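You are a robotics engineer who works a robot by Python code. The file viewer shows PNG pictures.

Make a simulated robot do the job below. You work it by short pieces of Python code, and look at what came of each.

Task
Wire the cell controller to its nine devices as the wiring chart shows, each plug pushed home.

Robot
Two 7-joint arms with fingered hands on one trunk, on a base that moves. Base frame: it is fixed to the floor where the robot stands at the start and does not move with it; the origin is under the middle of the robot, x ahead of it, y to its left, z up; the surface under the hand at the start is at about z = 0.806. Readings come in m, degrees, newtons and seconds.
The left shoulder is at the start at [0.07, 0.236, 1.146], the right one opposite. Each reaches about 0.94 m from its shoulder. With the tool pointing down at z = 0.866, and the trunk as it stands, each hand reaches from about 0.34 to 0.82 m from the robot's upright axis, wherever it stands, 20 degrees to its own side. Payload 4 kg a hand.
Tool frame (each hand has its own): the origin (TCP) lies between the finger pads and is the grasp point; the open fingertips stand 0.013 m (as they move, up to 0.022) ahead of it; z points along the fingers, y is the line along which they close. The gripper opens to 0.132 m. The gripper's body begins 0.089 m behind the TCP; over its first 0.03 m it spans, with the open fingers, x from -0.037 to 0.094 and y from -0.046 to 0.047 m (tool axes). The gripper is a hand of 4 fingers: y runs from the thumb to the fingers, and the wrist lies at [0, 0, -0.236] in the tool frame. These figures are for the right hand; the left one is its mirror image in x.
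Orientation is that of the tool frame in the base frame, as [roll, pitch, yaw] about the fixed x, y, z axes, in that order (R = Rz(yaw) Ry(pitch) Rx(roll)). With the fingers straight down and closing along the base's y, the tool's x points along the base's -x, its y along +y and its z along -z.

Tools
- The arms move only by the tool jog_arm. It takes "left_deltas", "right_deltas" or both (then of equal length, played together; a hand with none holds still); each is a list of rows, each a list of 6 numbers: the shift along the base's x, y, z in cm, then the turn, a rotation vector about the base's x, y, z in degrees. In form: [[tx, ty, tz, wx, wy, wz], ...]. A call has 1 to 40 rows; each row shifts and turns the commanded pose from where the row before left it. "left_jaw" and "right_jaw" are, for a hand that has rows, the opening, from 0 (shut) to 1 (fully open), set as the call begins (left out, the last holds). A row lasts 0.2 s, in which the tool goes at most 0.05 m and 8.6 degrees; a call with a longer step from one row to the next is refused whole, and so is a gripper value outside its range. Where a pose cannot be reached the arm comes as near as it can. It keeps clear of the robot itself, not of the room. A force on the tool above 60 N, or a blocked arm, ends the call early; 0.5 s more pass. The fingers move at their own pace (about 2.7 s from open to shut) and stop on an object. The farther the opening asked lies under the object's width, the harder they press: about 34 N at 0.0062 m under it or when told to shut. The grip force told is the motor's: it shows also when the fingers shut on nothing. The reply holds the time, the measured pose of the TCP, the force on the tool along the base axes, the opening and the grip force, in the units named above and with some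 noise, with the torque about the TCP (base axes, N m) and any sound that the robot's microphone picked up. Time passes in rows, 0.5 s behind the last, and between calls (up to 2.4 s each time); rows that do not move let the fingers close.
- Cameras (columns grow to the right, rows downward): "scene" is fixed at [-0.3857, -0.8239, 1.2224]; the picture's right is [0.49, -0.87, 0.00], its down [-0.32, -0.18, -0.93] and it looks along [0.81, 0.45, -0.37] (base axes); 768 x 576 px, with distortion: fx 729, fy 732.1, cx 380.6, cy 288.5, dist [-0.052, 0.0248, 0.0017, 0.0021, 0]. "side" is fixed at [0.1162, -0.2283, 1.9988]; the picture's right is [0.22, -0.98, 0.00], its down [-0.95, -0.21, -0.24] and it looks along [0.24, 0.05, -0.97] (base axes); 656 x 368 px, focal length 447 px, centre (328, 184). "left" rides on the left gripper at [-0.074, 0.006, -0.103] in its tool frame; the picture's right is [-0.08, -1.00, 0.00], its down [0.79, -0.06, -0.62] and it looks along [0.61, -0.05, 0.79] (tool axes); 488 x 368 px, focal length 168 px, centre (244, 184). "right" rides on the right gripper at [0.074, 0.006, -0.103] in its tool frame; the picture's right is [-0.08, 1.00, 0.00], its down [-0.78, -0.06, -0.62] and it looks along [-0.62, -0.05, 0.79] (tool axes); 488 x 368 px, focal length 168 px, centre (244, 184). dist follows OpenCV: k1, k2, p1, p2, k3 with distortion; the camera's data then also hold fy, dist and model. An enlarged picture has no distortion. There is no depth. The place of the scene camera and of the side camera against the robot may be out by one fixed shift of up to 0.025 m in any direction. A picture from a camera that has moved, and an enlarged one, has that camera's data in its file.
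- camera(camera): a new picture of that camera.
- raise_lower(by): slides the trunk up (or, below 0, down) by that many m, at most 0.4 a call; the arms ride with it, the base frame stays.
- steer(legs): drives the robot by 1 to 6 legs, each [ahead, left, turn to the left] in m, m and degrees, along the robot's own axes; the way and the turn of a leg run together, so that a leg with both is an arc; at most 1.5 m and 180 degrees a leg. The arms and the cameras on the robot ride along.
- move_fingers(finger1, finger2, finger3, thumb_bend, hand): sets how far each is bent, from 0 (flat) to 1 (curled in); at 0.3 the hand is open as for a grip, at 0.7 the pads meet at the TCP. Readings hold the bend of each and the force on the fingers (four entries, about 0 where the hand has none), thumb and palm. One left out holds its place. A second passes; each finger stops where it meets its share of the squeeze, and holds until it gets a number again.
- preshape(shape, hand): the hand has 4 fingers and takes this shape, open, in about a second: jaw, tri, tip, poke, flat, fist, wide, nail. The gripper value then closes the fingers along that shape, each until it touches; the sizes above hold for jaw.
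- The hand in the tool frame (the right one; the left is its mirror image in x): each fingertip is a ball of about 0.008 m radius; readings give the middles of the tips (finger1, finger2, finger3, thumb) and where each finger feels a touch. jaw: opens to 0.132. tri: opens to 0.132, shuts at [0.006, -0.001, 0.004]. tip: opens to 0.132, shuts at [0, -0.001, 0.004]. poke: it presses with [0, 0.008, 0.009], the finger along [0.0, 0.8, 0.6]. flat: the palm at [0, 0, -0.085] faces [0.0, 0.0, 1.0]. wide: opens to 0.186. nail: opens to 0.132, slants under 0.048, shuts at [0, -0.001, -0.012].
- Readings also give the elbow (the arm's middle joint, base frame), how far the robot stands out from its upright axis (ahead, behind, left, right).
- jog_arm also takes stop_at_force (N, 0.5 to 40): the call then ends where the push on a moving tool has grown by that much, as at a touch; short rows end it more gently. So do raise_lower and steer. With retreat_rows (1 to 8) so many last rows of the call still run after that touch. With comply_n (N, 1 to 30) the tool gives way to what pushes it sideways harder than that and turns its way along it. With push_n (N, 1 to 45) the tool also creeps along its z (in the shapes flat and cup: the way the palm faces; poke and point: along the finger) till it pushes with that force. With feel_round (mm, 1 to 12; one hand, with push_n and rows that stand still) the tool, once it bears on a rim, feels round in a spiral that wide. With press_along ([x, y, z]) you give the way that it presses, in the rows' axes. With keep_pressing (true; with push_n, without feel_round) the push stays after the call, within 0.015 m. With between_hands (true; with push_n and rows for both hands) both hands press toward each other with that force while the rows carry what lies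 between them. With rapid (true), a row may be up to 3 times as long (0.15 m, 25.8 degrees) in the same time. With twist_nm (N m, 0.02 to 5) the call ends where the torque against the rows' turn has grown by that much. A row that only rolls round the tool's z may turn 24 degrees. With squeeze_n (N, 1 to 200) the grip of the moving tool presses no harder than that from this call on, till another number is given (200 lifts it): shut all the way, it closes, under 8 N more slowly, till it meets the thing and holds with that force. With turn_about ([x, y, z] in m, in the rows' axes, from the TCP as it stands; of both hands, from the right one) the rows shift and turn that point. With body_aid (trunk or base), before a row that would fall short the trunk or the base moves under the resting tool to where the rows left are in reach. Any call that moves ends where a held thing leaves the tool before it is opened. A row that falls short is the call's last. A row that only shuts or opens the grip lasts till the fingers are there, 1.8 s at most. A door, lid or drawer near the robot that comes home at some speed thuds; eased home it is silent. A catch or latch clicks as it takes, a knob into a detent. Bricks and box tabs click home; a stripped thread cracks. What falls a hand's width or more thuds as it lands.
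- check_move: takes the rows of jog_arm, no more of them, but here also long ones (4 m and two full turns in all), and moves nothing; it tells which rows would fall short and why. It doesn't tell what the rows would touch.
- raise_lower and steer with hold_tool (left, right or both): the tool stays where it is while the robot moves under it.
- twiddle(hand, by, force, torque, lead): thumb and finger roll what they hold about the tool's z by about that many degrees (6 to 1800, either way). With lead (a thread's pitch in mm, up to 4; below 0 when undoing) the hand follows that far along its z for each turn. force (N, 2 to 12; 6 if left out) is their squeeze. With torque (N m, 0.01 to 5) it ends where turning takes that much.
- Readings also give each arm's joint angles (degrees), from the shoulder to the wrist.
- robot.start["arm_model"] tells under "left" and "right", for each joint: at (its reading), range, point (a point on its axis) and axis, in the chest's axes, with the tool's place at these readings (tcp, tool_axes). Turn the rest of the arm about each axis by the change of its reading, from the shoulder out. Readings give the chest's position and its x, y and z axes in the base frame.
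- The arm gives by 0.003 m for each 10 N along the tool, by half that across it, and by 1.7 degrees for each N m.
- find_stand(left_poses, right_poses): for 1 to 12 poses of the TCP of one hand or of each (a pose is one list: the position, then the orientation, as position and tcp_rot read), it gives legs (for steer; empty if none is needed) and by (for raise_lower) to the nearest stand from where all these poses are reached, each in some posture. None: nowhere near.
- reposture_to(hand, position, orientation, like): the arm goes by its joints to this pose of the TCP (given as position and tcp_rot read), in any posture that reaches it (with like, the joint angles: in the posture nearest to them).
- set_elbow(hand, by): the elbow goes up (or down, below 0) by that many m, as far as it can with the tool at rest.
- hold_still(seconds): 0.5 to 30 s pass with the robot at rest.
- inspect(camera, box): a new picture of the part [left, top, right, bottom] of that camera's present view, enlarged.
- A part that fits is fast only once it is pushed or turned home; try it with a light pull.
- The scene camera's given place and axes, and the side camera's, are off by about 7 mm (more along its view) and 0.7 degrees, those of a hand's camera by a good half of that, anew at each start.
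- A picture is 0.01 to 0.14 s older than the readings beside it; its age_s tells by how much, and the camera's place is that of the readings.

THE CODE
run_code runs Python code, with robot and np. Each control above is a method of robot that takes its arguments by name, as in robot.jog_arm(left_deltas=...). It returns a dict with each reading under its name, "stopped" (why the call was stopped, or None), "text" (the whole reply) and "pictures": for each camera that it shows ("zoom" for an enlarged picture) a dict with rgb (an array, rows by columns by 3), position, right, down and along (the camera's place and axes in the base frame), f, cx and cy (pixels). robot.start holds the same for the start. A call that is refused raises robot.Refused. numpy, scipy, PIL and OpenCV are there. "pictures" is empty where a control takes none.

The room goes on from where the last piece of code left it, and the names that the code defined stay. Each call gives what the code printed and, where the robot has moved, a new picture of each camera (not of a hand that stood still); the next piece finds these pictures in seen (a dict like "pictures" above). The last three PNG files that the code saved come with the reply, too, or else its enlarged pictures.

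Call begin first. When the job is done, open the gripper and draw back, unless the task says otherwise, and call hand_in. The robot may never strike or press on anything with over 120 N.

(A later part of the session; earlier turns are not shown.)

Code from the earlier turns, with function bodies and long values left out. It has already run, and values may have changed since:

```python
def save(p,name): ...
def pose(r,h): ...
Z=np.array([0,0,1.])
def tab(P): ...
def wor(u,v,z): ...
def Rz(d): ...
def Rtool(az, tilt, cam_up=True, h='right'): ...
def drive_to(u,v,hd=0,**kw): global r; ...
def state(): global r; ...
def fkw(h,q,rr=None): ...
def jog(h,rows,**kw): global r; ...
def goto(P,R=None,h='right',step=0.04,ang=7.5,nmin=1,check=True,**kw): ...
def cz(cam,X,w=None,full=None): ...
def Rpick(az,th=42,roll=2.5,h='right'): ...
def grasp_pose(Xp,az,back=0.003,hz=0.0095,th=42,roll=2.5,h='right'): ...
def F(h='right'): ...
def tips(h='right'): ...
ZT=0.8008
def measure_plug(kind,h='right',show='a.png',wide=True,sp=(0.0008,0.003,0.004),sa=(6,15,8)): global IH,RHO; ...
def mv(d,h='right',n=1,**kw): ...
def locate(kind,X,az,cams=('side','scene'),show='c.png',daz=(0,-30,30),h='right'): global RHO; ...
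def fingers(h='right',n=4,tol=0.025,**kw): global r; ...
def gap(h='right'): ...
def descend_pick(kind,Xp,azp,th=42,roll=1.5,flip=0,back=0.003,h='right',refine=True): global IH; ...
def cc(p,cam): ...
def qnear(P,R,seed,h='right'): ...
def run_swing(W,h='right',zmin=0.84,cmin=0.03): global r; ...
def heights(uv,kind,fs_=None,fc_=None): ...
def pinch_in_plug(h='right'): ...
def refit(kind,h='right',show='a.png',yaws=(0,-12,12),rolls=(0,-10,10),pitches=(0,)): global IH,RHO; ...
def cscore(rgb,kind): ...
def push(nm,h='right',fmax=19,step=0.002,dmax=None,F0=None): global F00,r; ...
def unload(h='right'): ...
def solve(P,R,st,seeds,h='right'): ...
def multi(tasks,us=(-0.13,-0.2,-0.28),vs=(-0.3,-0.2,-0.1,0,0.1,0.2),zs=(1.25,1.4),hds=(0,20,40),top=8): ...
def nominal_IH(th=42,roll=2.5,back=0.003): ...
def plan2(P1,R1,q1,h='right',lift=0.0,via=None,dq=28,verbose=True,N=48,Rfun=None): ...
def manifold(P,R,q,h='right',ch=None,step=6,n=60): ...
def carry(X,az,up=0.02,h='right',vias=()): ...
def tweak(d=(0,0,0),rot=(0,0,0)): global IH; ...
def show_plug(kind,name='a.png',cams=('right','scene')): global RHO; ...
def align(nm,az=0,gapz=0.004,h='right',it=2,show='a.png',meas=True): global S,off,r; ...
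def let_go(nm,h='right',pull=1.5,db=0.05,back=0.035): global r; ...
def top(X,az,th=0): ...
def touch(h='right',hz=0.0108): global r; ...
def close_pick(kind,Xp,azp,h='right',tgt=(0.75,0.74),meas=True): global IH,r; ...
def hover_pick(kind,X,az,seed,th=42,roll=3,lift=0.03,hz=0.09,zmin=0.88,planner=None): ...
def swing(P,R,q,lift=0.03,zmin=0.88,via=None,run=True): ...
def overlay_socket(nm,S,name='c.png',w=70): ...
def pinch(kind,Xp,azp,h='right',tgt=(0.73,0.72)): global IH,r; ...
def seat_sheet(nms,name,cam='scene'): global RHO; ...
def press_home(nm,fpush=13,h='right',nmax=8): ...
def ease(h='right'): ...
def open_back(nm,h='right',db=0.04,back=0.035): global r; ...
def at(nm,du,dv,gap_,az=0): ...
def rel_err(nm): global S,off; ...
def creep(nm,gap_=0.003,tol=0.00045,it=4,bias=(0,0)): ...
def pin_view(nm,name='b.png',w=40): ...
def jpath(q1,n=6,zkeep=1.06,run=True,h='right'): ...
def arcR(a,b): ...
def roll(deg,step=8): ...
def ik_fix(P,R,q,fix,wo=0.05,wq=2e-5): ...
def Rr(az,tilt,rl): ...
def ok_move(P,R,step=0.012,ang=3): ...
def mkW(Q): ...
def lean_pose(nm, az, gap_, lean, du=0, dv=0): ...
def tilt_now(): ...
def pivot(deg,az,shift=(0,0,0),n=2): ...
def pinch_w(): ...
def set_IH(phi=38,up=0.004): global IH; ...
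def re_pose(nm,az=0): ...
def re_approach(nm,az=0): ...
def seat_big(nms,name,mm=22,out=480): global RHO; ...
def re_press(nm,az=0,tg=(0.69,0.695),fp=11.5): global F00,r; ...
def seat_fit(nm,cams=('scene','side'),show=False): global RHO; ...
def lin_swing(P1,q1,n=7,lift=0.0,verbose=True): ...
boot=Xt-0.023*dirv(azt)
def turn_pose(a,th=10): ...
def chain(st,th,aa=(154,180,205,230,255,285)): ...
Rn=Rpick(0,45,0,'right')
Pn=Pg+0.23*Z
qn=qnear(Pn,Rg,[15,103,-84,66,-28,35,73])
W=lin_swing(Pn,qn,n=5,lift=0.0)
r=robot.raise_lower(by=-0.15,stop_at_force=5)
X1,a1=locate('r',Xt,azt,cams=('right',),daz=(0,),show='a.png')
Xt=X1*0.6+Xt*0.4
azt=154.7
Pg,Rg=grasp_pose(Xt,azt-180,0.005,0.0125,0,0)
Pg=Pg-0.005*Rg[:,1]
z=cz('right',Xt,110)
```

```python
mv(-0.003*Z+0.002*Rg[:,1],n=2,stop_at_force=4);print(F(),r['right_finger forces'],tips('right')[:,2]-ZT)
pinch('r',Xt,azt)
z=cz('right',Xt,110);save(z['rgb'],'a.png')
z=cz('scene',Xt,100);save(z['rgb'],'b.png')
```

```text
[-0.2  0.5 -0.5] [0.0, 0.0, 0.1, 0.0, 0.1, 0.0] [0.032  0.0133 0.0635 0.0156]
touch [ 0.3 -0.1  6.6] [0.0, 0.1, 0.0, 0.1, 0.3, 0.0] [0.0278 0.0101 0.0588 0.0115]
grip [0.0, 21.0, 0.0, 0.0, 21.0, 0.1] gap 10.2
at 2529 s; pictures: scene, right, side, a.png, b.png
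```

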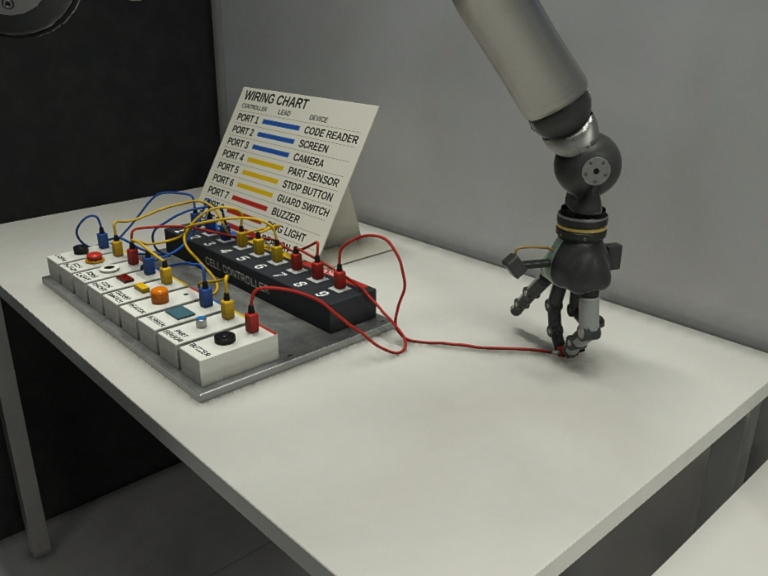

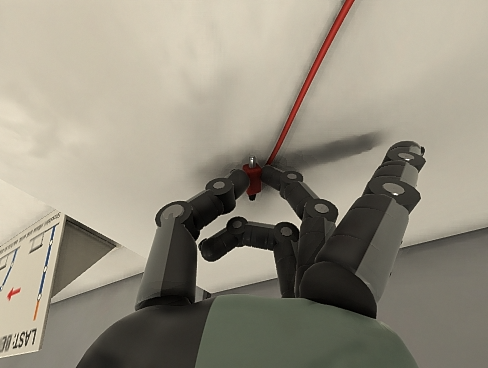

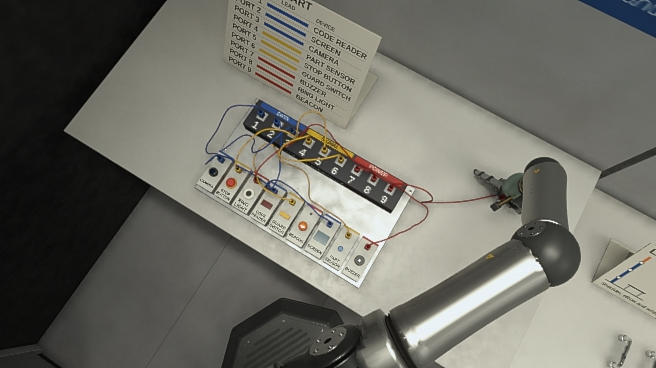

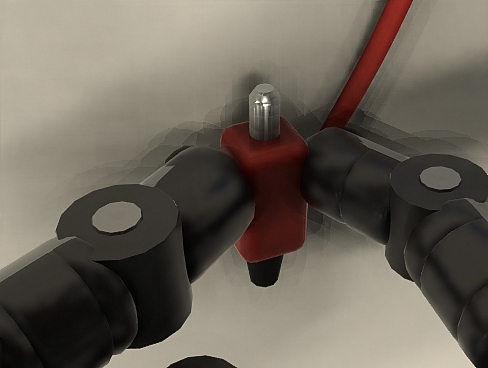

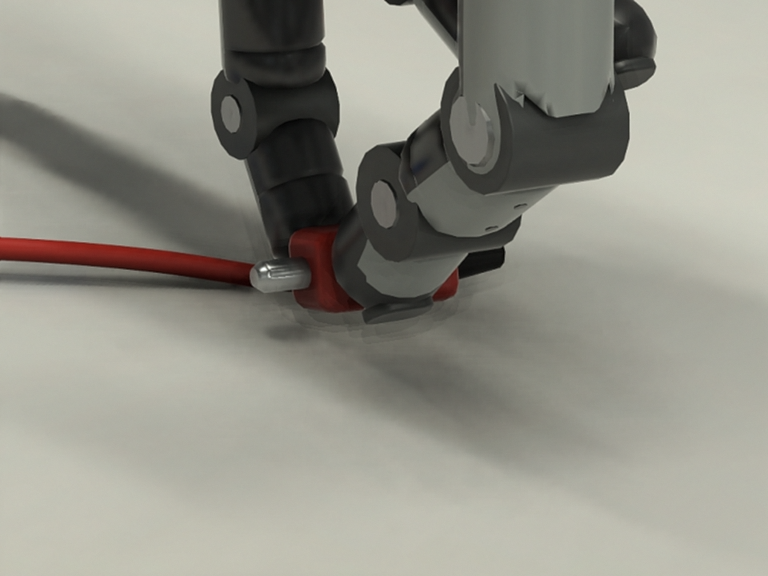

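```python
P0,R0=pose(r,'right');z0=P0[2]
mv(0.012*Z,n=4);print(F(),r['right_finger forces'])
P1,R1=pose(r,'right')
bt=boot.copy();bt[2]=P1[2]
bt2=wor(0.655,-0.478,P1[2])
rows=[];Pp=P1;N=30
for i in range(1,N+1):
    s=i/N;Pn=bt+(bt2-bt)*s+Rz(139*s)@(P1-bt)
    rows.append([*((Pn-Pp)*100),0,0,139/N]);Pp=Pn
rows=[[float(x) for x in w] for w in rows]
t=robot.check_move(right_deltas=rows)['text'];print(t[:200])
if 'fall short' not in t:
    jog('right',rows);print(r['stopped'],F(),r['right_finger forces'],tab(r['right_position']),r['right_joint angles'])
z=cz('right',r['right_position'],110);save(z['rgb'],'a.png')
```

```text
[-0.3  0.4  0. ] [0.0, 15.0, 0.1, 0.0, 16.3, 0.0]
every row is in reach
right fingertips at the last pose, as now bent (base frame): [[0.371, -0.723, 0.839], [0.447, -0.693, 0.817], [0.493, -0.666, 0.87], [0.469, -0.691, 0.83]]
None [-1.   0.3  0.1] [0.1, 14.2, 0.1, 0.1, 14.6, 0.0] [ 0.6672 -0.5052  0.8252] [-18.2, 100.4, -74.2, 55.6, 3.8, 44.2, -45.1]
at 2536 s; pictures: scene, right, side, a.png
```

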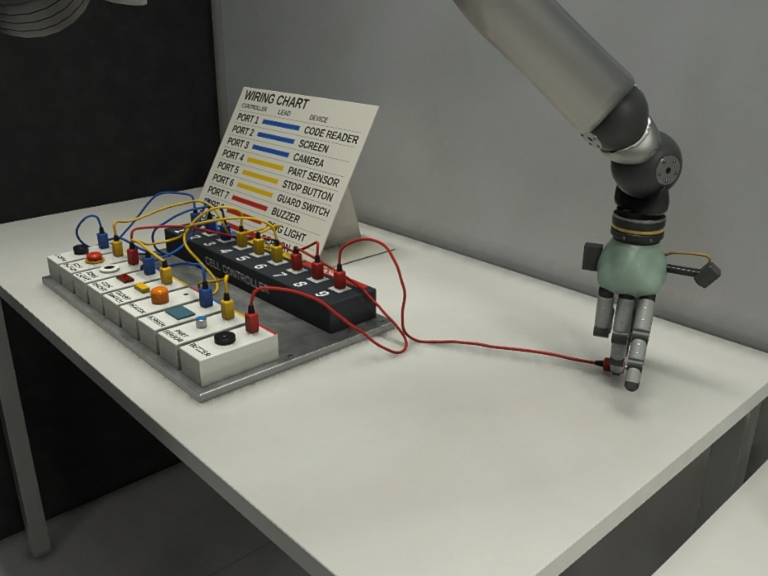

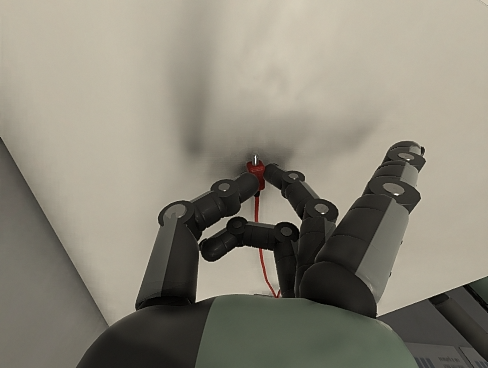

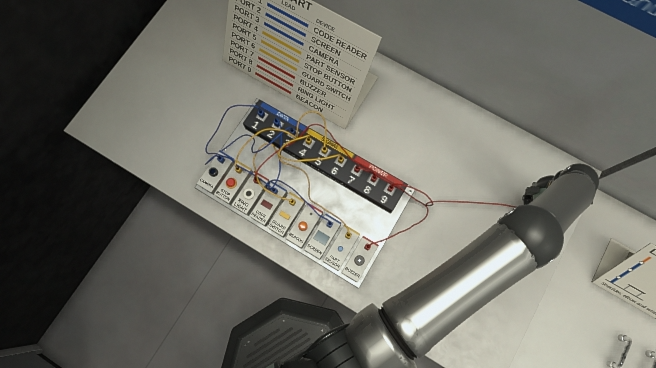

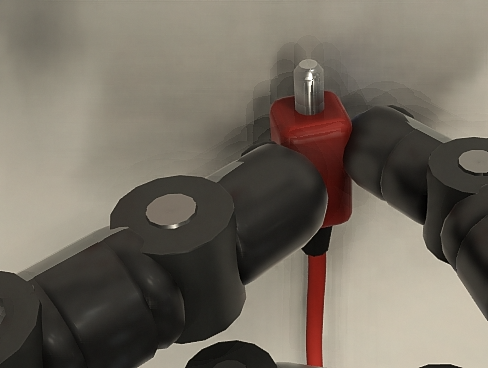

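```python
jog('right',[[0,0,-0.15,0,0,0]]*8,stop_at_force=1.5);print(F(),tips('right')[:,2]-ZT)
r=robot.move_fingers(hand='right',finger2=0.60,thumb_bend=0.60)
mv(0.015*Z,n=2);mv(0.10*Z,n=4)
state()
Xt,azt=locate('r',wor(0.664,-0.50,0.81),-66,cams=('scene','right'),daz=(0,-15,15))
```

```text
!! stopped in row 6 (right hand): the force on the tool changed by as much as was asked; the commanded pose now lies on the row's line, as far along as the tool got []
[-0.5  0.2  0.1] [0.0319 0.0103 0.0633 0.0234]
plug r 2 [ 0.665  -0.5015  0.8083] -66.9 rms 0.178
at 2542 s; pictures: scene, right, side, c.png
```

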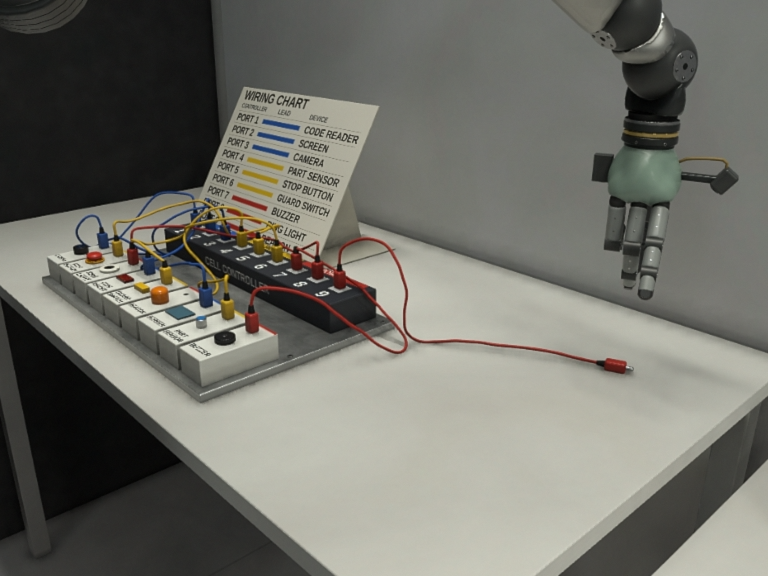

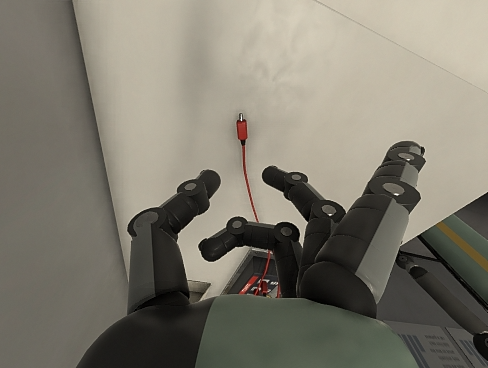

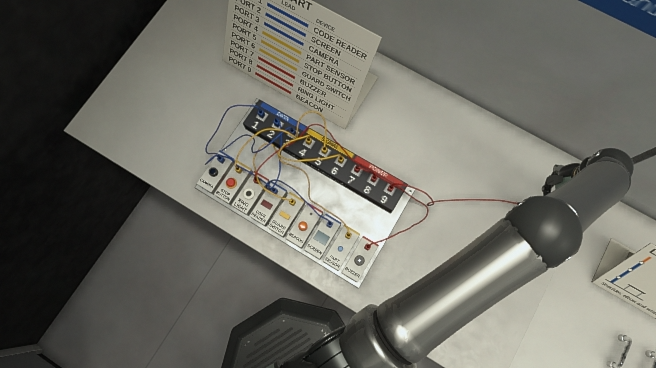

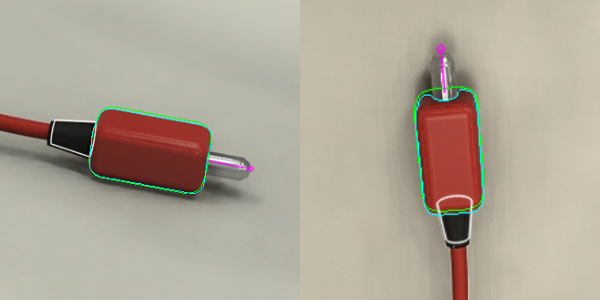

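```python
Pg,Rg=grasp_pose(Xt,azt,0.005,0.0105,42,3)
sd=[[2,46,6,65,-27,-82,39],[-10,80,-40,70,0,-50,100],'p-50']
o=multi([(Pg,Rg,sd),(Pg+0.12*Z,Rg,sd)],us=(-0.145,),vs=(-0.2,-0.12,-0.05,0.02),zs=(1.2,1.27,1.35,1.42),hds=(25,38,50,63),top=12)
```

```text
43 (-0.145, -0.12, 1.35, 63) [-17, 81, -45, 54, -41, -17, 111] [-3, 103, -70, 76, -40, -10, 124]
43 (-0.145, -0.05, 1.35, 63) [-21, 79, -50, 45, -33, -8, 109] [-6, 102, -80, 70, -28, -4, 124]
41 (-0.145, -0.05, 1.35, 50) [-17, 55, 20, 50, -27, -55, 35] [-25, 50, 49, 69, -40, -72, 27]
40 (-0.145, -0.05, 1.35, 38) [10, 54, -7, 46, -24, -58, 31] [0, 55, 20, 66, -40, -75, 30]
40 (-0.145, 0.02, 1.27, 50) [-12, 87, -41, 52, -42, -15, 93] [-4, 107, -58, 69, -42, -6, 105]
38 (-0.145, 0.02, 1.27, 25) [31, 52, -19, 45, -26, -62, 21] [29, 55, 0, 60, -41, -77, 20]
38 (-0.145, 0.02, 1.27, 38) [-1, 59, 13, 53, -33, -60, 27] [-3, 58, 37, 66, -46, -77, 21]
38 (-0.145, 0.02, 1.27, 63) [-19, 91, -80, 53, -17, 4, 127] [-1, 109, -96, 69, -17, 5, 124]
37 (-0.145, -0.2, 1.42, 63) [-19, 48, 18, 47, -23, -58, 43] [-29, 40, 48, 74, -27, -78, 29]
36 (-0.145, -0.12, 1.42, 50) [0, 51, -1, 38, -18, -53, 35] [-18, 52, 29, 66, -36, -71, 38]
36 (-0.145, -0.12, 1.42, 63) [-22, 49, 21, 38, -20, -47, 38] [-13, 92, -58, 65, -40, -13, 121]
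35 (-0.145, -0.2, 1.42, 50) [5, 48, -6, 45, -20, -62, 40] [-9, 48, 22, 70, -36, -80, 40]
at 2542 s; pictures: none, as the robot has not moved
```

```python
r=robot.raise_lower(by=0.09);print(tab(r['right_position']),r['chest position'],r['right_joint angles'])
Pn=wor(0.60,-0.45,1.06);Rn=Rpick(-15,35,0,'right')
qn=qnear(Pn,Rn,[15,115,-85,105,-10,-15,60]);print(qn.round())
W=lin_swing(Pn,qn,n=6,lift=0.01)
run_swing(W,zmin=0.97)
drive_to(-0.148,-0.05,38,hold_tool='right')
print(tab(r['right_position']),r['right_joint angles'],r['chest position'])
Pn=Pg+0.13*Z
qn=qnear(Pn,Rg,[0,55,20,66,-40,-75,30]);print(qn.round())
W=lin_swing(Pn,qn,n=6,lift=0.03)
```

```text
[ 0.6676 -0.5057  1.0222] [-0.1914, -0.1462, 1.3586] [-11.2, 114.5, -85.0, 65.1, 10.1, 48.5, -40.8]
[ 14. 136. -90. 118.  -5. -17.  73.]
[ -7 120 -87  76   8  40 -22] [ 0.656 -0.499  1.035] z [ 0.08 -0.01 -1.  ] x [ 0.03 -1.    0.01] zmin 1.011 chart 0.124 dev 0.001
[ -3 126 -88  86   5  30  -3] [ 0.644 -0.489  1.045] z [ 0.17 -0.02 -0.98] x [-0.34 -0.94 -0.04] zmin 1.022 chart 0.129 dev 0.001
[  1 130 -88  96   2  19  16] [ 0.633 -0.479  1.052] z [ 0.28 -0.04 -0.96] x [-0.64 -0.75 -0.15] zmin 1.027 chart 0.145 dev 0.001
[  5 133 -89 104   0   7  35] [ 0.622 -0.469  1.057] z [ 0.38 -0.08 -0.92] x [-0.83 -0.47 -0.3 ] zmin 1.026 chart 0.173 dev 0.001
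[  9 135 -89 112  -2  -5  54] [ 0.611 -0.46   1.059] z [ 0.47 -0.11 -0.87] x [-0.88 -0.13 -0.46] zmin 1.028 chart 0.209 dev 0.001
[ 14 136 -90 118  -5 -17  73] [ 0.6  -0.45  1.06] z [ 0.55 -0.15 -0.82] x [-0.79  0.21 -0.57] zmin 1.035 chart 0.226 dev 0.001
swung [15.8, 135.7, -90.7, 118.1, -5.8, -16.6, 72.6] [0.0, 0.0, 0.0, 0.1, 0.0, 0.0]
base [-0.1446 -0.0483  0.    ] 37.7 None
[ 0.6008 -0.4474  1.0599] [7.6, 122.8, -59.1, 104.4, -17.5, -9.3, 59.5] [-0.1517, -0.0016, 1.3594]
[  1.  56.  19.  66. -43. -74.  34.]
[  5 119 -52 104 -28 -19  55] [ 0.609 -0.458  1.057] z [ 0.56 -0.29 -0.77] x [-0.79  0.08 -0.61] zmin 1.027 chart 0.220 dev 0.001
[  1 113 -44 102 -38 -30  51] [ 0.62  -0.465  1.048] z [ 0.57 -0.42 -0.7 ] x [-0.79 -0.05 -0.61] zmin 0.998 chart 0.211 dev 0.001
[ -3 104 -34  97 -49 -43  47] [ 0.631 -0.472  1.033] z [ 0.57 -0.55 -0.61] x [-0.78 -0.15 -0.6 ] zmin 0.966 chart 0.198 dev 0.002
[-10  88 -19  89 -55 -63  42] [ 0.641 -0.48   1.009] z [ 0.57 -0.67 -0.48] x [-0.73 -0.13 -0.68] zmin 0.935 chart 0.172 dev 0.009
[ -7  67   3  77 -47 -77  38] [ 0.652 -0.487  0.979] z [ 0.42 -0.74 -0.53] x [-0.47  0.32 -0.82] zmin 0.935 chart 0.123 dev 0.019
[  1  56  19  66 -43 -74  34] [ 0.663 -0.494  0.944] z [ 0.3  -0.6  -0.74] x [-0.26  0.7  -0.67] zmin 0.932 chart 0.102 dev 0.007
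at 2558 s; pictures: scene, right, left, side
```

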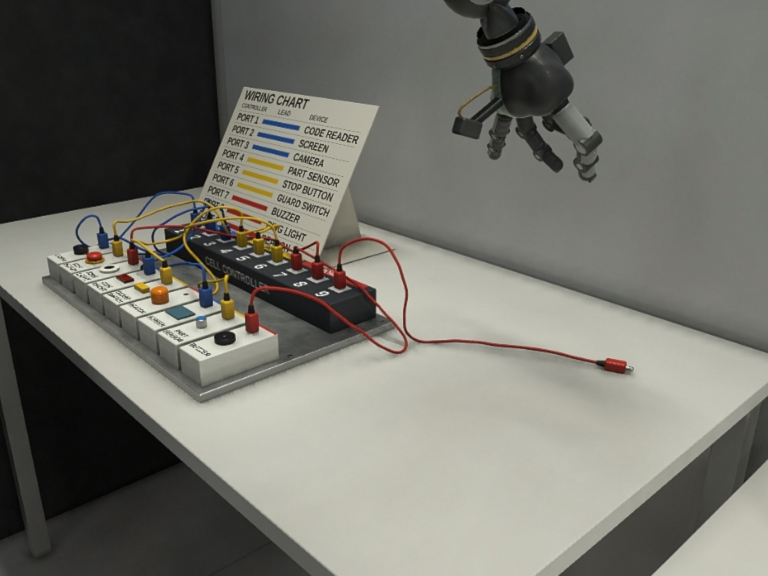

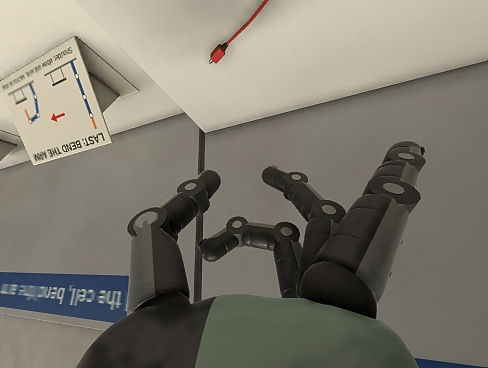

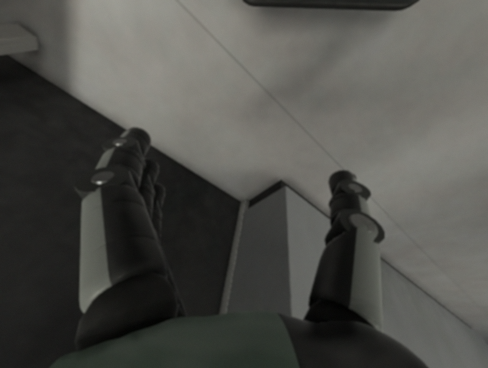

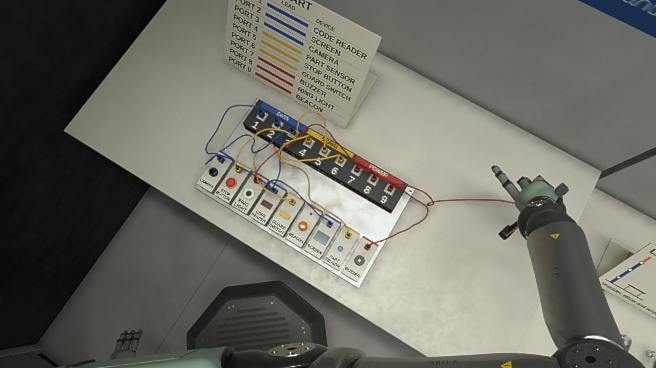

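```python
run_swing(W,zmin=0.92)
fingers(finger1=0,finger3=1.0,finger2=0.62,thumb_bend=0.63)
Xt,azt=locate('r',Xt,azt,cams=('scene','right'),daz=(0,))
Xt,azt=descend_pick('r',Xt,azt,th=42,roll=3,back=0.005)
print(r['right_joint angles'])
z=cz('right',Xt,110);save(z['rgb'],'b.png')
```

```text
swung [-0.7, 55.7, 20.2, 67.1, -43.8, -74.4, 33.9] [0.0, 0.0, 0.0, 0.0, 0.0, 0.0]
plug r 2 [ 0.665  -0.5016  0.8079] -67.2 rms 0.16
plug r 1 [ 0.6655 -0.502   0.8079] -68.1 rms 0.176
hand cam shift [ 0.5 -0.4  0.1]
down [0.3 0.3 0.1] [0.1, 0.1, 0.0, 0.1, 0.1, 0.0] [0.8192 0.817  0.8665 0.8163]
[9.6, 52.7, -5.0, 46.5, -21.1, -58.9, 27.4]
at 2570 s; pictures: scene, right, side, c.png, a.png, b.png
```

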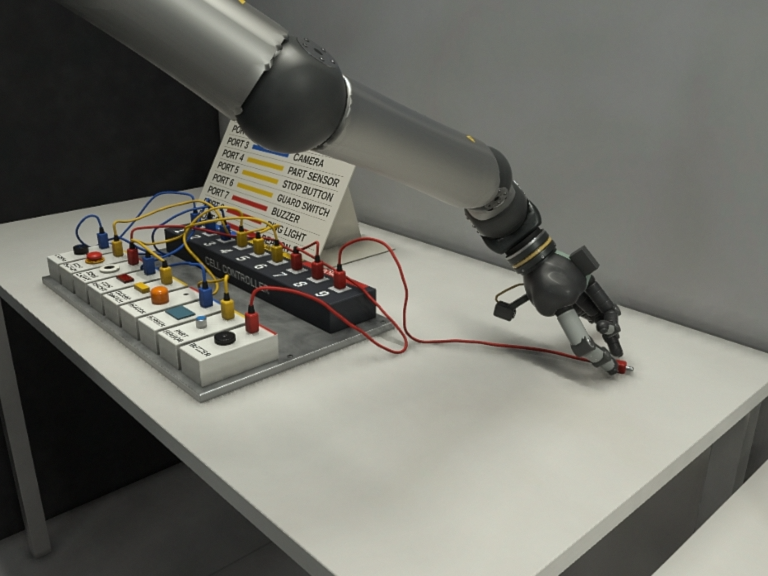

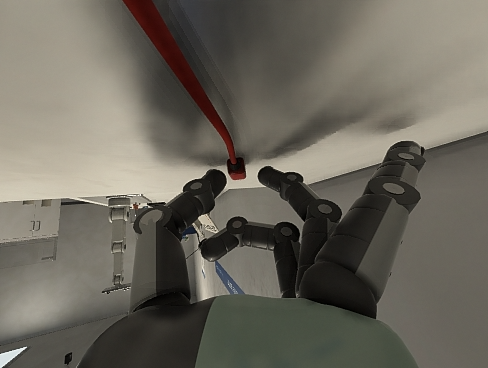

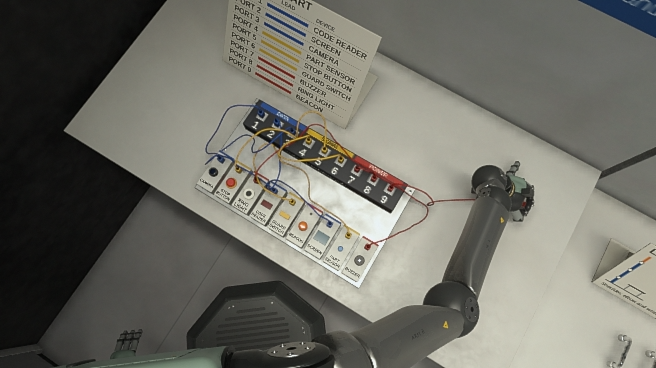

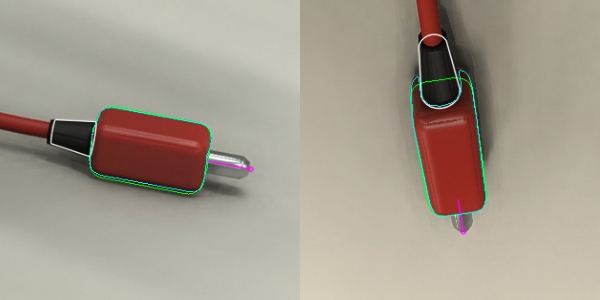

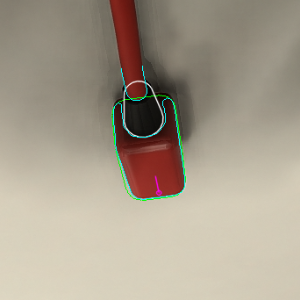

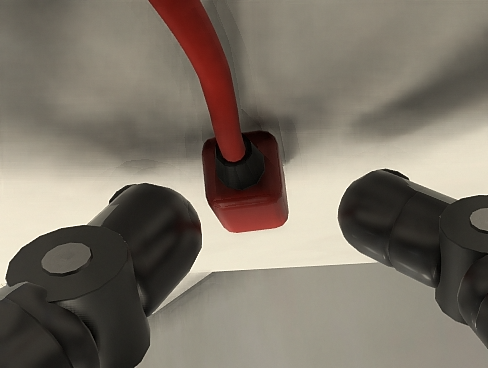

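```python
P,R=pose(r,'right');d=-0.003*R[:,1];d[2]=0
mv(d)
close_pick('r',Xt,azt)
```

```text
touch [-2.2  1.   4.1] [0.0, 0.1, 0.0, 0.0, 4.3, 0.1] [0.0158 0.0138 0.0632 0.0123]
closed [0.0, 0.66, 1.0, 0.69] [0.0, 13.4, 0.0, 0.0, 16.5, 0.1] gap 10.2
[0.0, 13.2, 0.1, 0.0, 13.2, 0.0]
fit 1 d [-0.5  0.2  0.3] rot [ 0.5  0.2 -0. ] off [] rms 0.174
in hand [1.6 3.5 9.5] phi 47.6 axis [ 0.389 -0.921 -0.006]
pinch [-2.3 -1.2  4.7]
at 2576 s; pictures: scene, right, side, a.png
```

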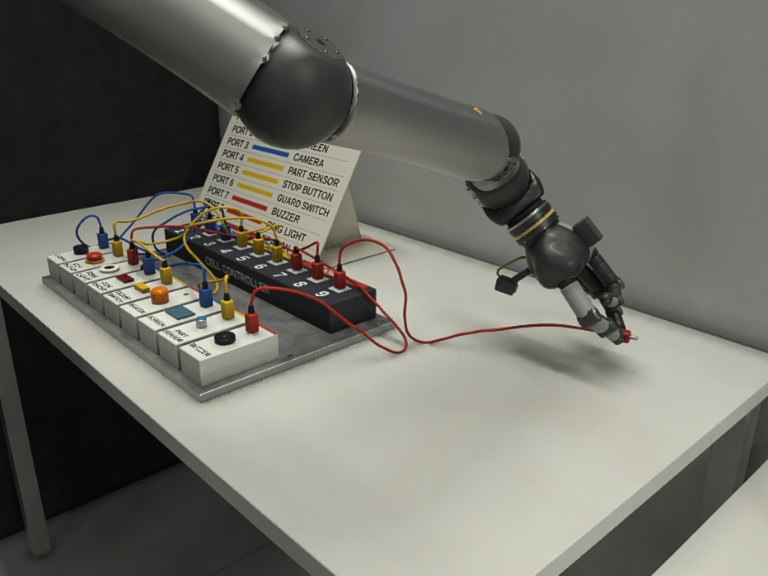

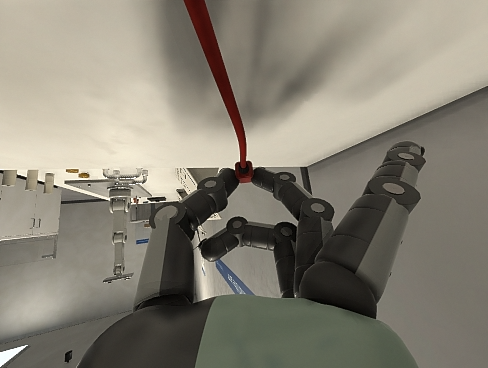

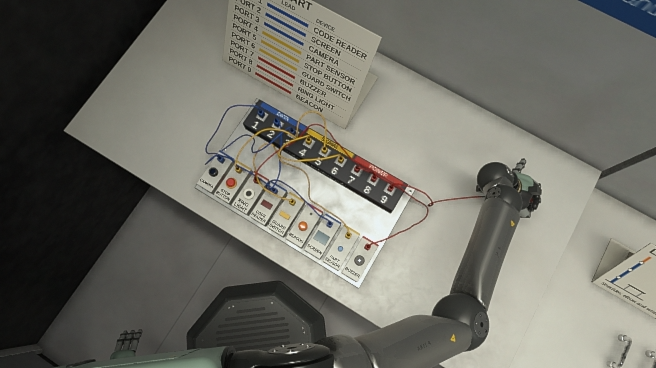

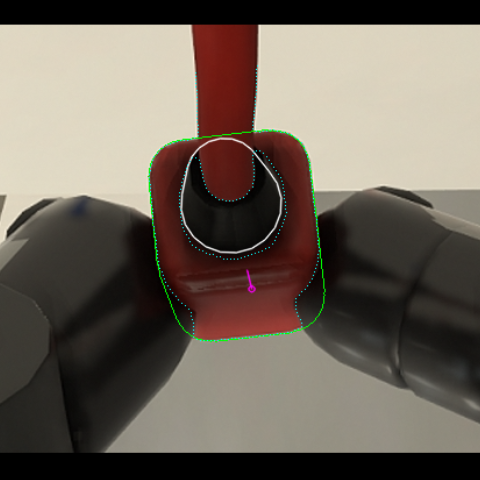

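```python
mv(wor(-0.05,0.08,0.11)-wor(0,0,0),n=12,stop_at_force=4);print(r['stopped'],r['right_finger forces'],r['right_joint angles'])
fingers(finger1=0.3)
Pi,Ri=at('beacon',0,0,0.004,5);print(tab(Pi),tab(Ri[:,2]))
Ps,Rs=lean_pose('beacon',5,-0.008,9)
sd=[[-2,11,-13,105,21,-58,100],'ins0d']
o=multi([(Pi,Ri,sd),(Ps,Rs,sd),(wor(0.45,-0.08,1.12),Rtool(5,50),sd)],us=(-0.29,-0.325,-0.34),vs=(0.05,0.11,0.17),zs=(1.3,1.36,1.42),hds=(5,15,25),top=10)
```

```text
None [0.1, 13.1, 0.0, 0.1, 13.1, 0.0] [-1.6, 41.7, 30.8, 87.1, -48.9, -94.1, 32.6]
[ 0.3288 -0.0179  0.8806] [ 0.7372  0.0312 -0.6749]
31 (-0.34, 0.05, 1.36, 25) [-6, 13, -9, 105, 25, -55, 101] [-1, 9, -4, 102, 21, -65, 97] [22, 8, 18, 109, 3, -82, 87]
30 (-0.29, 0.05, 1.36, 15) [-3, 13, -25, 105, 34, -55, 97] [1, 9, -20, 102, 30, -65, 94] [21, 7, 1, 111, 13, -83, 86]
30 (-0.325, 0.05, 1.36, 25) [-8, 14, -11, 107, 28, -55, 101] [-3, 10, -5, 104, 23, -65, 97] [20, 7, 18, 112, 5, -83, 86]
30 (-0.34, 0.05, 1.42, 25) [-6, 12, -9, 95, 22, -46, 105] [-2, 9, -4, 93, 16, -56, 103] [16, 7, 19, 106, -3, -74, 94]
29 (-0.29, 0.05, 1.42, 15) [-3, 12, -24, 96, 28, -46, 103] [0, 9, -19, 94, 23, -56, 101] [15, 6, 3, 108, 6, -74, 92]
29 (-0.325, 0.05, 1.42, 15) [1, 10, -21, 91, 24, -45, 103] [5, 7, -16, 88, 19, -55, 102] [20, 6, 4, 101, 2, -72, 94]
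29 (-0.325, 0.05, 1.42, 25) [-8, 13, -11, 97, 24, -46, 105] [-4, 9, -5, 95, 18, -56, 103] [14, 6, 19, 109, -3, -74, 94]
29 (-0.34, 0.05, 1.42, 15) [3, 9, -19, 88, 22, -45, 104] [7, 7, -15, 85, 17, -55, 102] [23, 6, 4, 98, 1, -71, 95]
29 (-0.34, 0.17, 1.42, 25) [-14, 13, 12, 99, -1, -42, 111] [-8, 9, 18, 96, -8, -53, 108] [22, 6, 47, 102, -42, -73, 105]
28 (-0.29, 0.05, 1.42, 25) [-12, 15, -15, 102, 29, -46, 105] [-9, 11, -8, 100, 22, -56, 103] [9, 5, 18, 116, 0, -76, 91]
at 2583 s; pictures: scene, right, side
```

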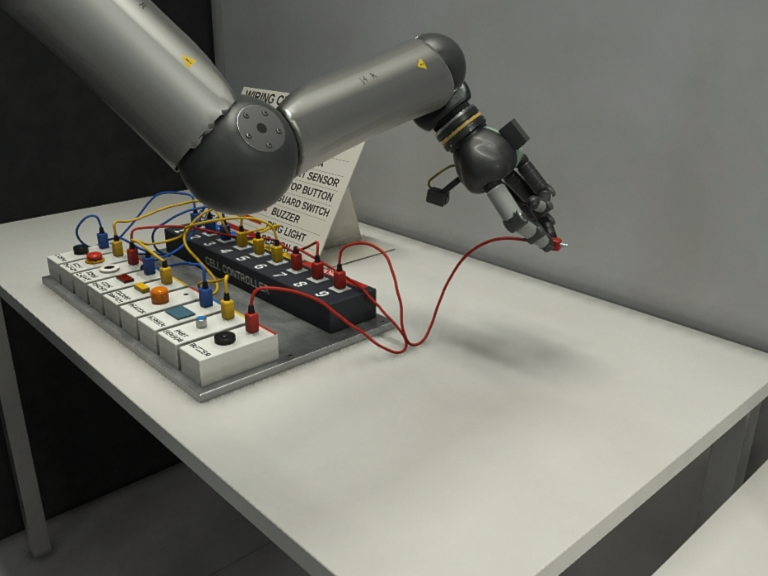

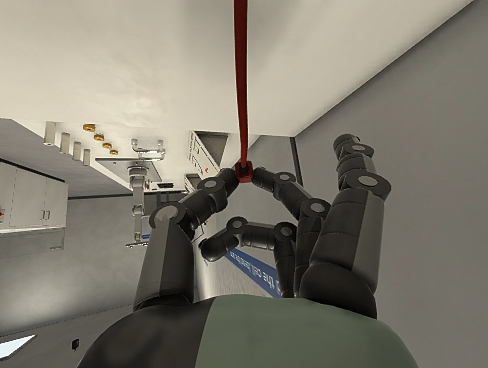

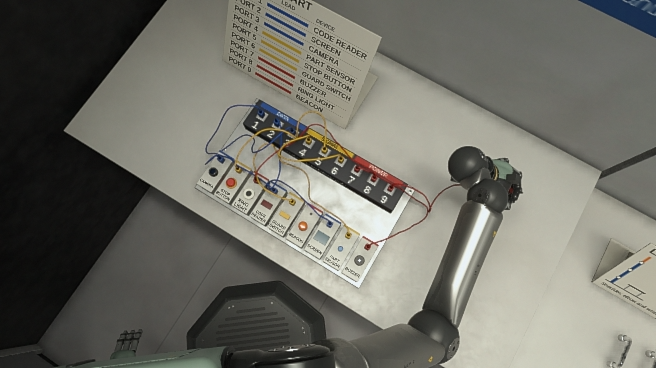

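```python
r=robot.raise_lower(by=0.06,stop_at_force=5);print(tab(r['right_position']),r['chest position'],tab(r['right_elbow']) if 'right_elbow' in r else r.keys())
Pn=wor(0.52,-0.20,1.14);Rn=Rr(20,62,-20)
for sd in ([0,25,10,120,10,-60,100],[0,30,20,120,-10,-70,90]):
    try: qn=qnear(Pn,Rn,sd);print(qn.round())
    except Exception as e: print(e)
W=lin_swing(Pn,qn,n=8,lift=0.02)
print([tab(fkw('right',w[2])[2][3]).round(2) if hasattr(fkw('right',w[2])[2],'__len__') else None for w in W])
```

```text
[ 0.6128 -0.4162  1.0254] [-0.1514, -0.0013, 1.4191] [ 0.2195 -0.3683  1.1707]
[-24.  16.  54. 134. -57. -40. 128.]
[-24.  16.  54. 134. -57. -40. 128.]
[ -6  38  35  98 -53 -92  46] [ 0.599 -0.391  1.051] z [ 0.42 -0.55 -0.72] x [-0.08  0.77 -0.63] zmin 1.017 chart 0.154 dev 0.001
[-11  35  40 109 -54 -87  58] [ 0.588 -0.364  1.071] z [ 0.55 -0.45 -0.71] x [ 0.07  0.87 -0.49] zmin 1.018 chart 0.172 dev 0.001
[-15  31  44 117 -55 -80  70] [ 0.577 -0.336  1.089] z [ 0.66 -0.32 -0.68] x [ 0.18  0.94 -0.28] zmin 1.021 chart 0.192 dev 0.001
[-18  27  48 123 -56 -72  81] [ 0.565 -0.309  1.105] z [ 0.74 -0.19 -0.65] x [ 0.23  0.97 -0.02] zmin 1.025 chart 0.212 dev 0.001
[-20  24  51 128 -56 -63  93] [ 0.554 -0.282  1.117] z [ 0.79 -0.06 -0.61] x [0.25 0.94 0.24] zmin 1.033 chart 0.233 dev 0.001
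[-22  21  53 131 -56 -55 105] [ 0.543 -0.255  1.126] z [ 0.82  0.07 -0.56] x [0.26 0.84 0.48] zmin 1.039 chart 0.253 dev 0.001
[-23  18  54 133 -56 -47 116] [ 0.531 -0.227  1.134] z [ 0.83  0.19 -0.52] x [0.27 0.68 0.68] zmin 1.035 chart 0.270 dev 0.001
[-24  16  54 134 -57 -40 128] [ 0.52 -0.2   1.14] z [ 0.83  0.3  -0.47] x [0.3  0.47 0.83] zmin 1.031 chart 0.276 dev 0.001
[array([ 0.19, -0.38,  1.16]), array([ 0.16, -0.38,  1.15]), array([ 0.13, -0.38,  1.14]), array([ 0.11, -0.38,  1.13]), array([ 0.08, -0.38,  1.12]), array([ 0.07, -0.37,  1.12]), array([ 0.05, -0.37,  1.12]), array([ 0.04, -0.36,  1.11])]
at 2588 s; pictures: scene, right, left, side
```

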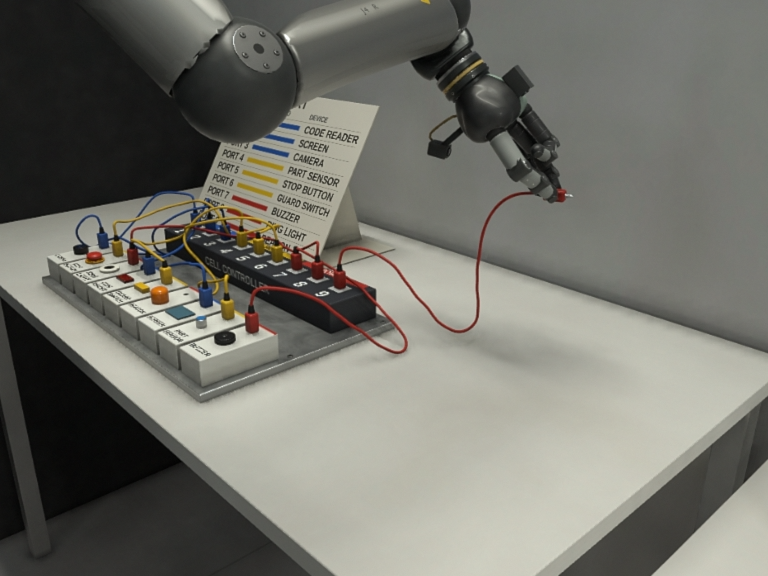

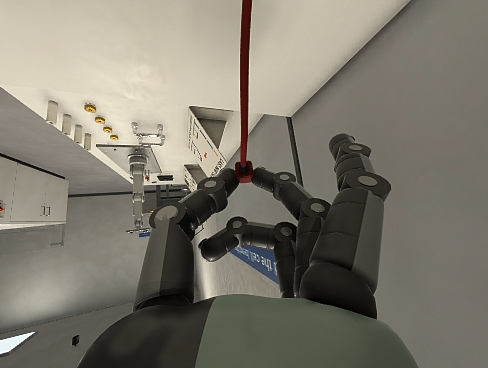

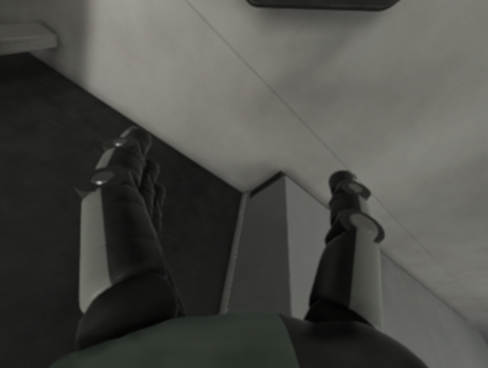

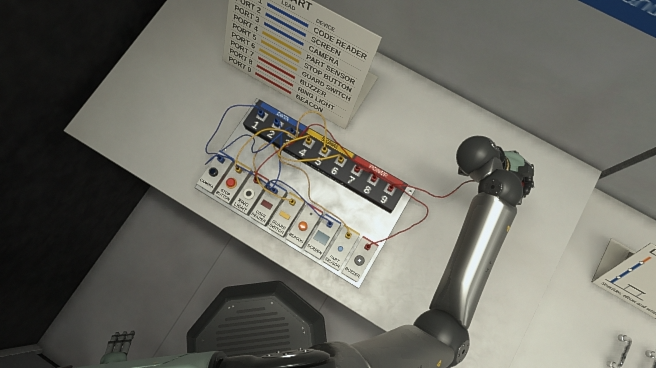

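```python
run_swing(W,zmin=0.98)
drive_to(-0.32,0.07,18,hold_tool='right')
print(tab(r['right_position']),r['right_joint angles'],r['right_finger forces'])
```

```text
swung [-37.6, 26.5, 49.1, 134.8, -40.6, -36.6, 133.6] [0.1, 12.9, 0.0, 0.0, 13.1, 0.0]
base [-0.3233  0.0717  0.    ] 18.599999999999998 None
[ 0.5226 -0.1953  1.14  ] [16.3, 50.3, 3.2, 85.4, -39.7, -21.5, 125.5] [0.1, 12.8, 0.0, 0.1, 12.8, 0.0]
at 2607 s; pictures: scene, right, left, side
```

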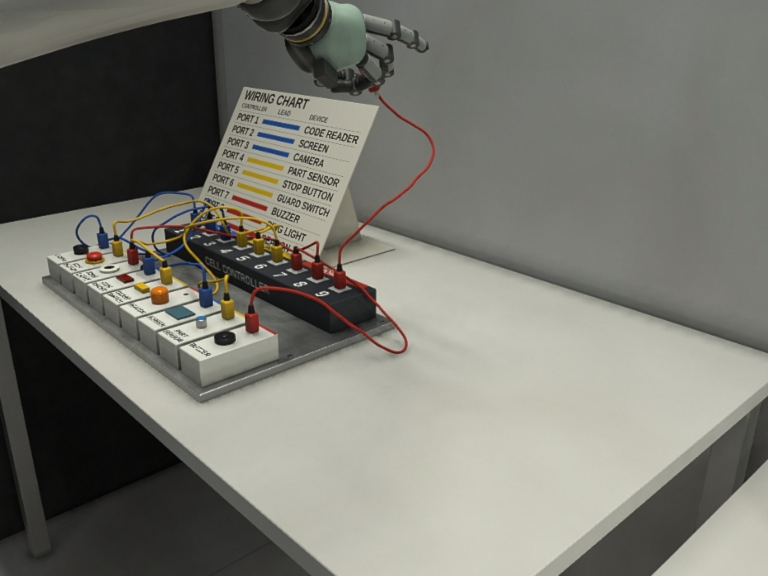

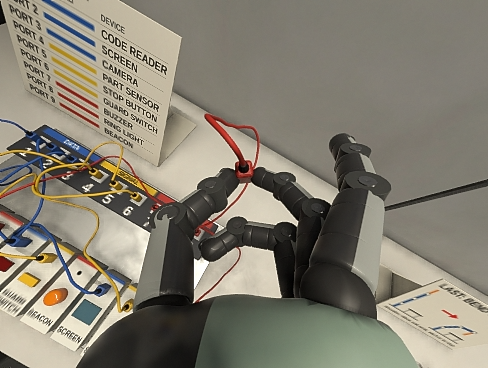

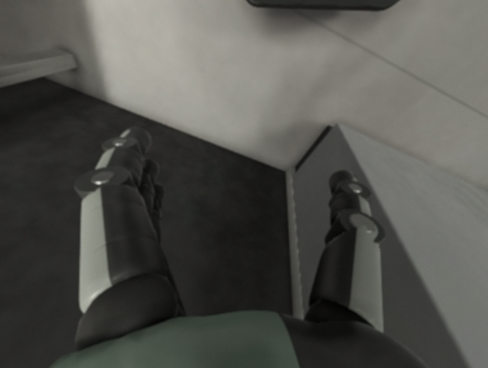

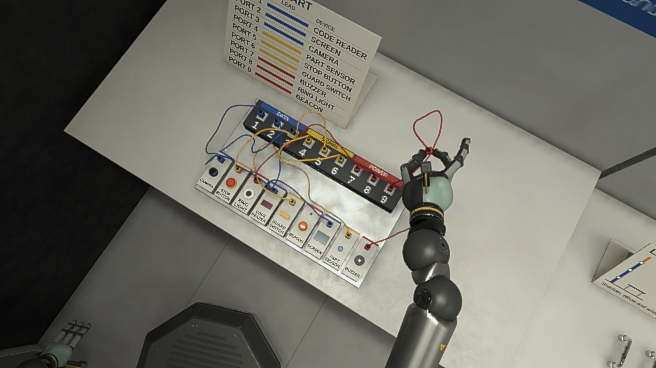

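```python
Pn,Rn=at('beacon',0.015,-0.02,0.16,5)
qn=qnear(Pn,Rn,[5,10,-5,110,12,-65,98]);print(qn.round(),tab(Pn))
W=lin_swing(Pn,qn,n=7,lift=0.02)
run_swing(W,zmin=0.97)
fingers(finger3=0,finger1=0.26,n=6)
state()
measure_plug('r',wide=True,sp=(0.0003,0.003,0.004));print(pinch_in_plug('right'),r['right_finger forces'])
show_plug('r','b.png')
```

```text
[ -1.  11.  -7. 116.  27. -69.  89.] [ 0.3438 -0.0379  1.0366]
[  9  48   4  95 -33 -29 120] [ 0.494 -0.173  1.136] z [ 0.86  0.26 -0.45] x [0.25 0.55 0.8 ] zmin 1.097 chart 0.275 dev 0.001
[  4  43   4 103 -22 -37 115] [ 0.469 -0.151  1.128] z [ 0.89  0.18 -0.41] x [0.26 0.53 0.8 ] zmin 1.088 chart 0.280 dev 0.002
[  1  36   3 109 -11 -45 110] [ 0.444 -0.128  1.117] z [ 0.91  0.11 -0.4 ] x [0.32 0.45 0.83] zmin 1.060 chart 0.283 dev 0.002
[ -1  29   0 113  -1 -51 105] [ 0.419 -0.106  1.102] z [ 0.9   0.06 -0.44] x [0.39 0.35 0.85] zmin 1.036 chart 0.289 dev 0.001
[ -1  23  -3 115   9 -58  99] [ 0.394 -0.083  1.083] z [ 0.86  0.03 -0.5 ] x [0.48 0.24 0.84] zmin 1.018 chart 0.299 dev 0.001
[ -1  17  -5 116  18 -63  94] [ 0.369 -0.06   1.06 ] z [ 0.81  0.02 -0.59] x [0.58 0.13 0.8 ] zmin 1.005 chart 0.308 dev 0.001
[ -1  11  -7 116  27 -69  89] [ 0.344 -0.038  1.037] z [ 0.74  0.03 -0.67] x [0.67 0.03 0.74] zmin 0.997 chart 0.318 dev 0.001
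swung [-0.8, 12.4, -7.5, 116.5, 25.2, -69.4, 91.5] [0.0, 12.9, 0.1, 0.0, 12.9, 0.0]
fit 1 d [-0.1 -0.1 -0.2] rot [ 0.8 -1.6 -1.2] off [] rms 0.149
in hand [1.8 3.4 9.5] phi 49.2 axis [-0.031  0.017 -0.999]
[-2.  -1.   4.9] [0.0, 12.8, 0.0, 0.0, 12.7, 0.0]
at 2622 s; pictures: scene, right, side, a.png, b.png
```

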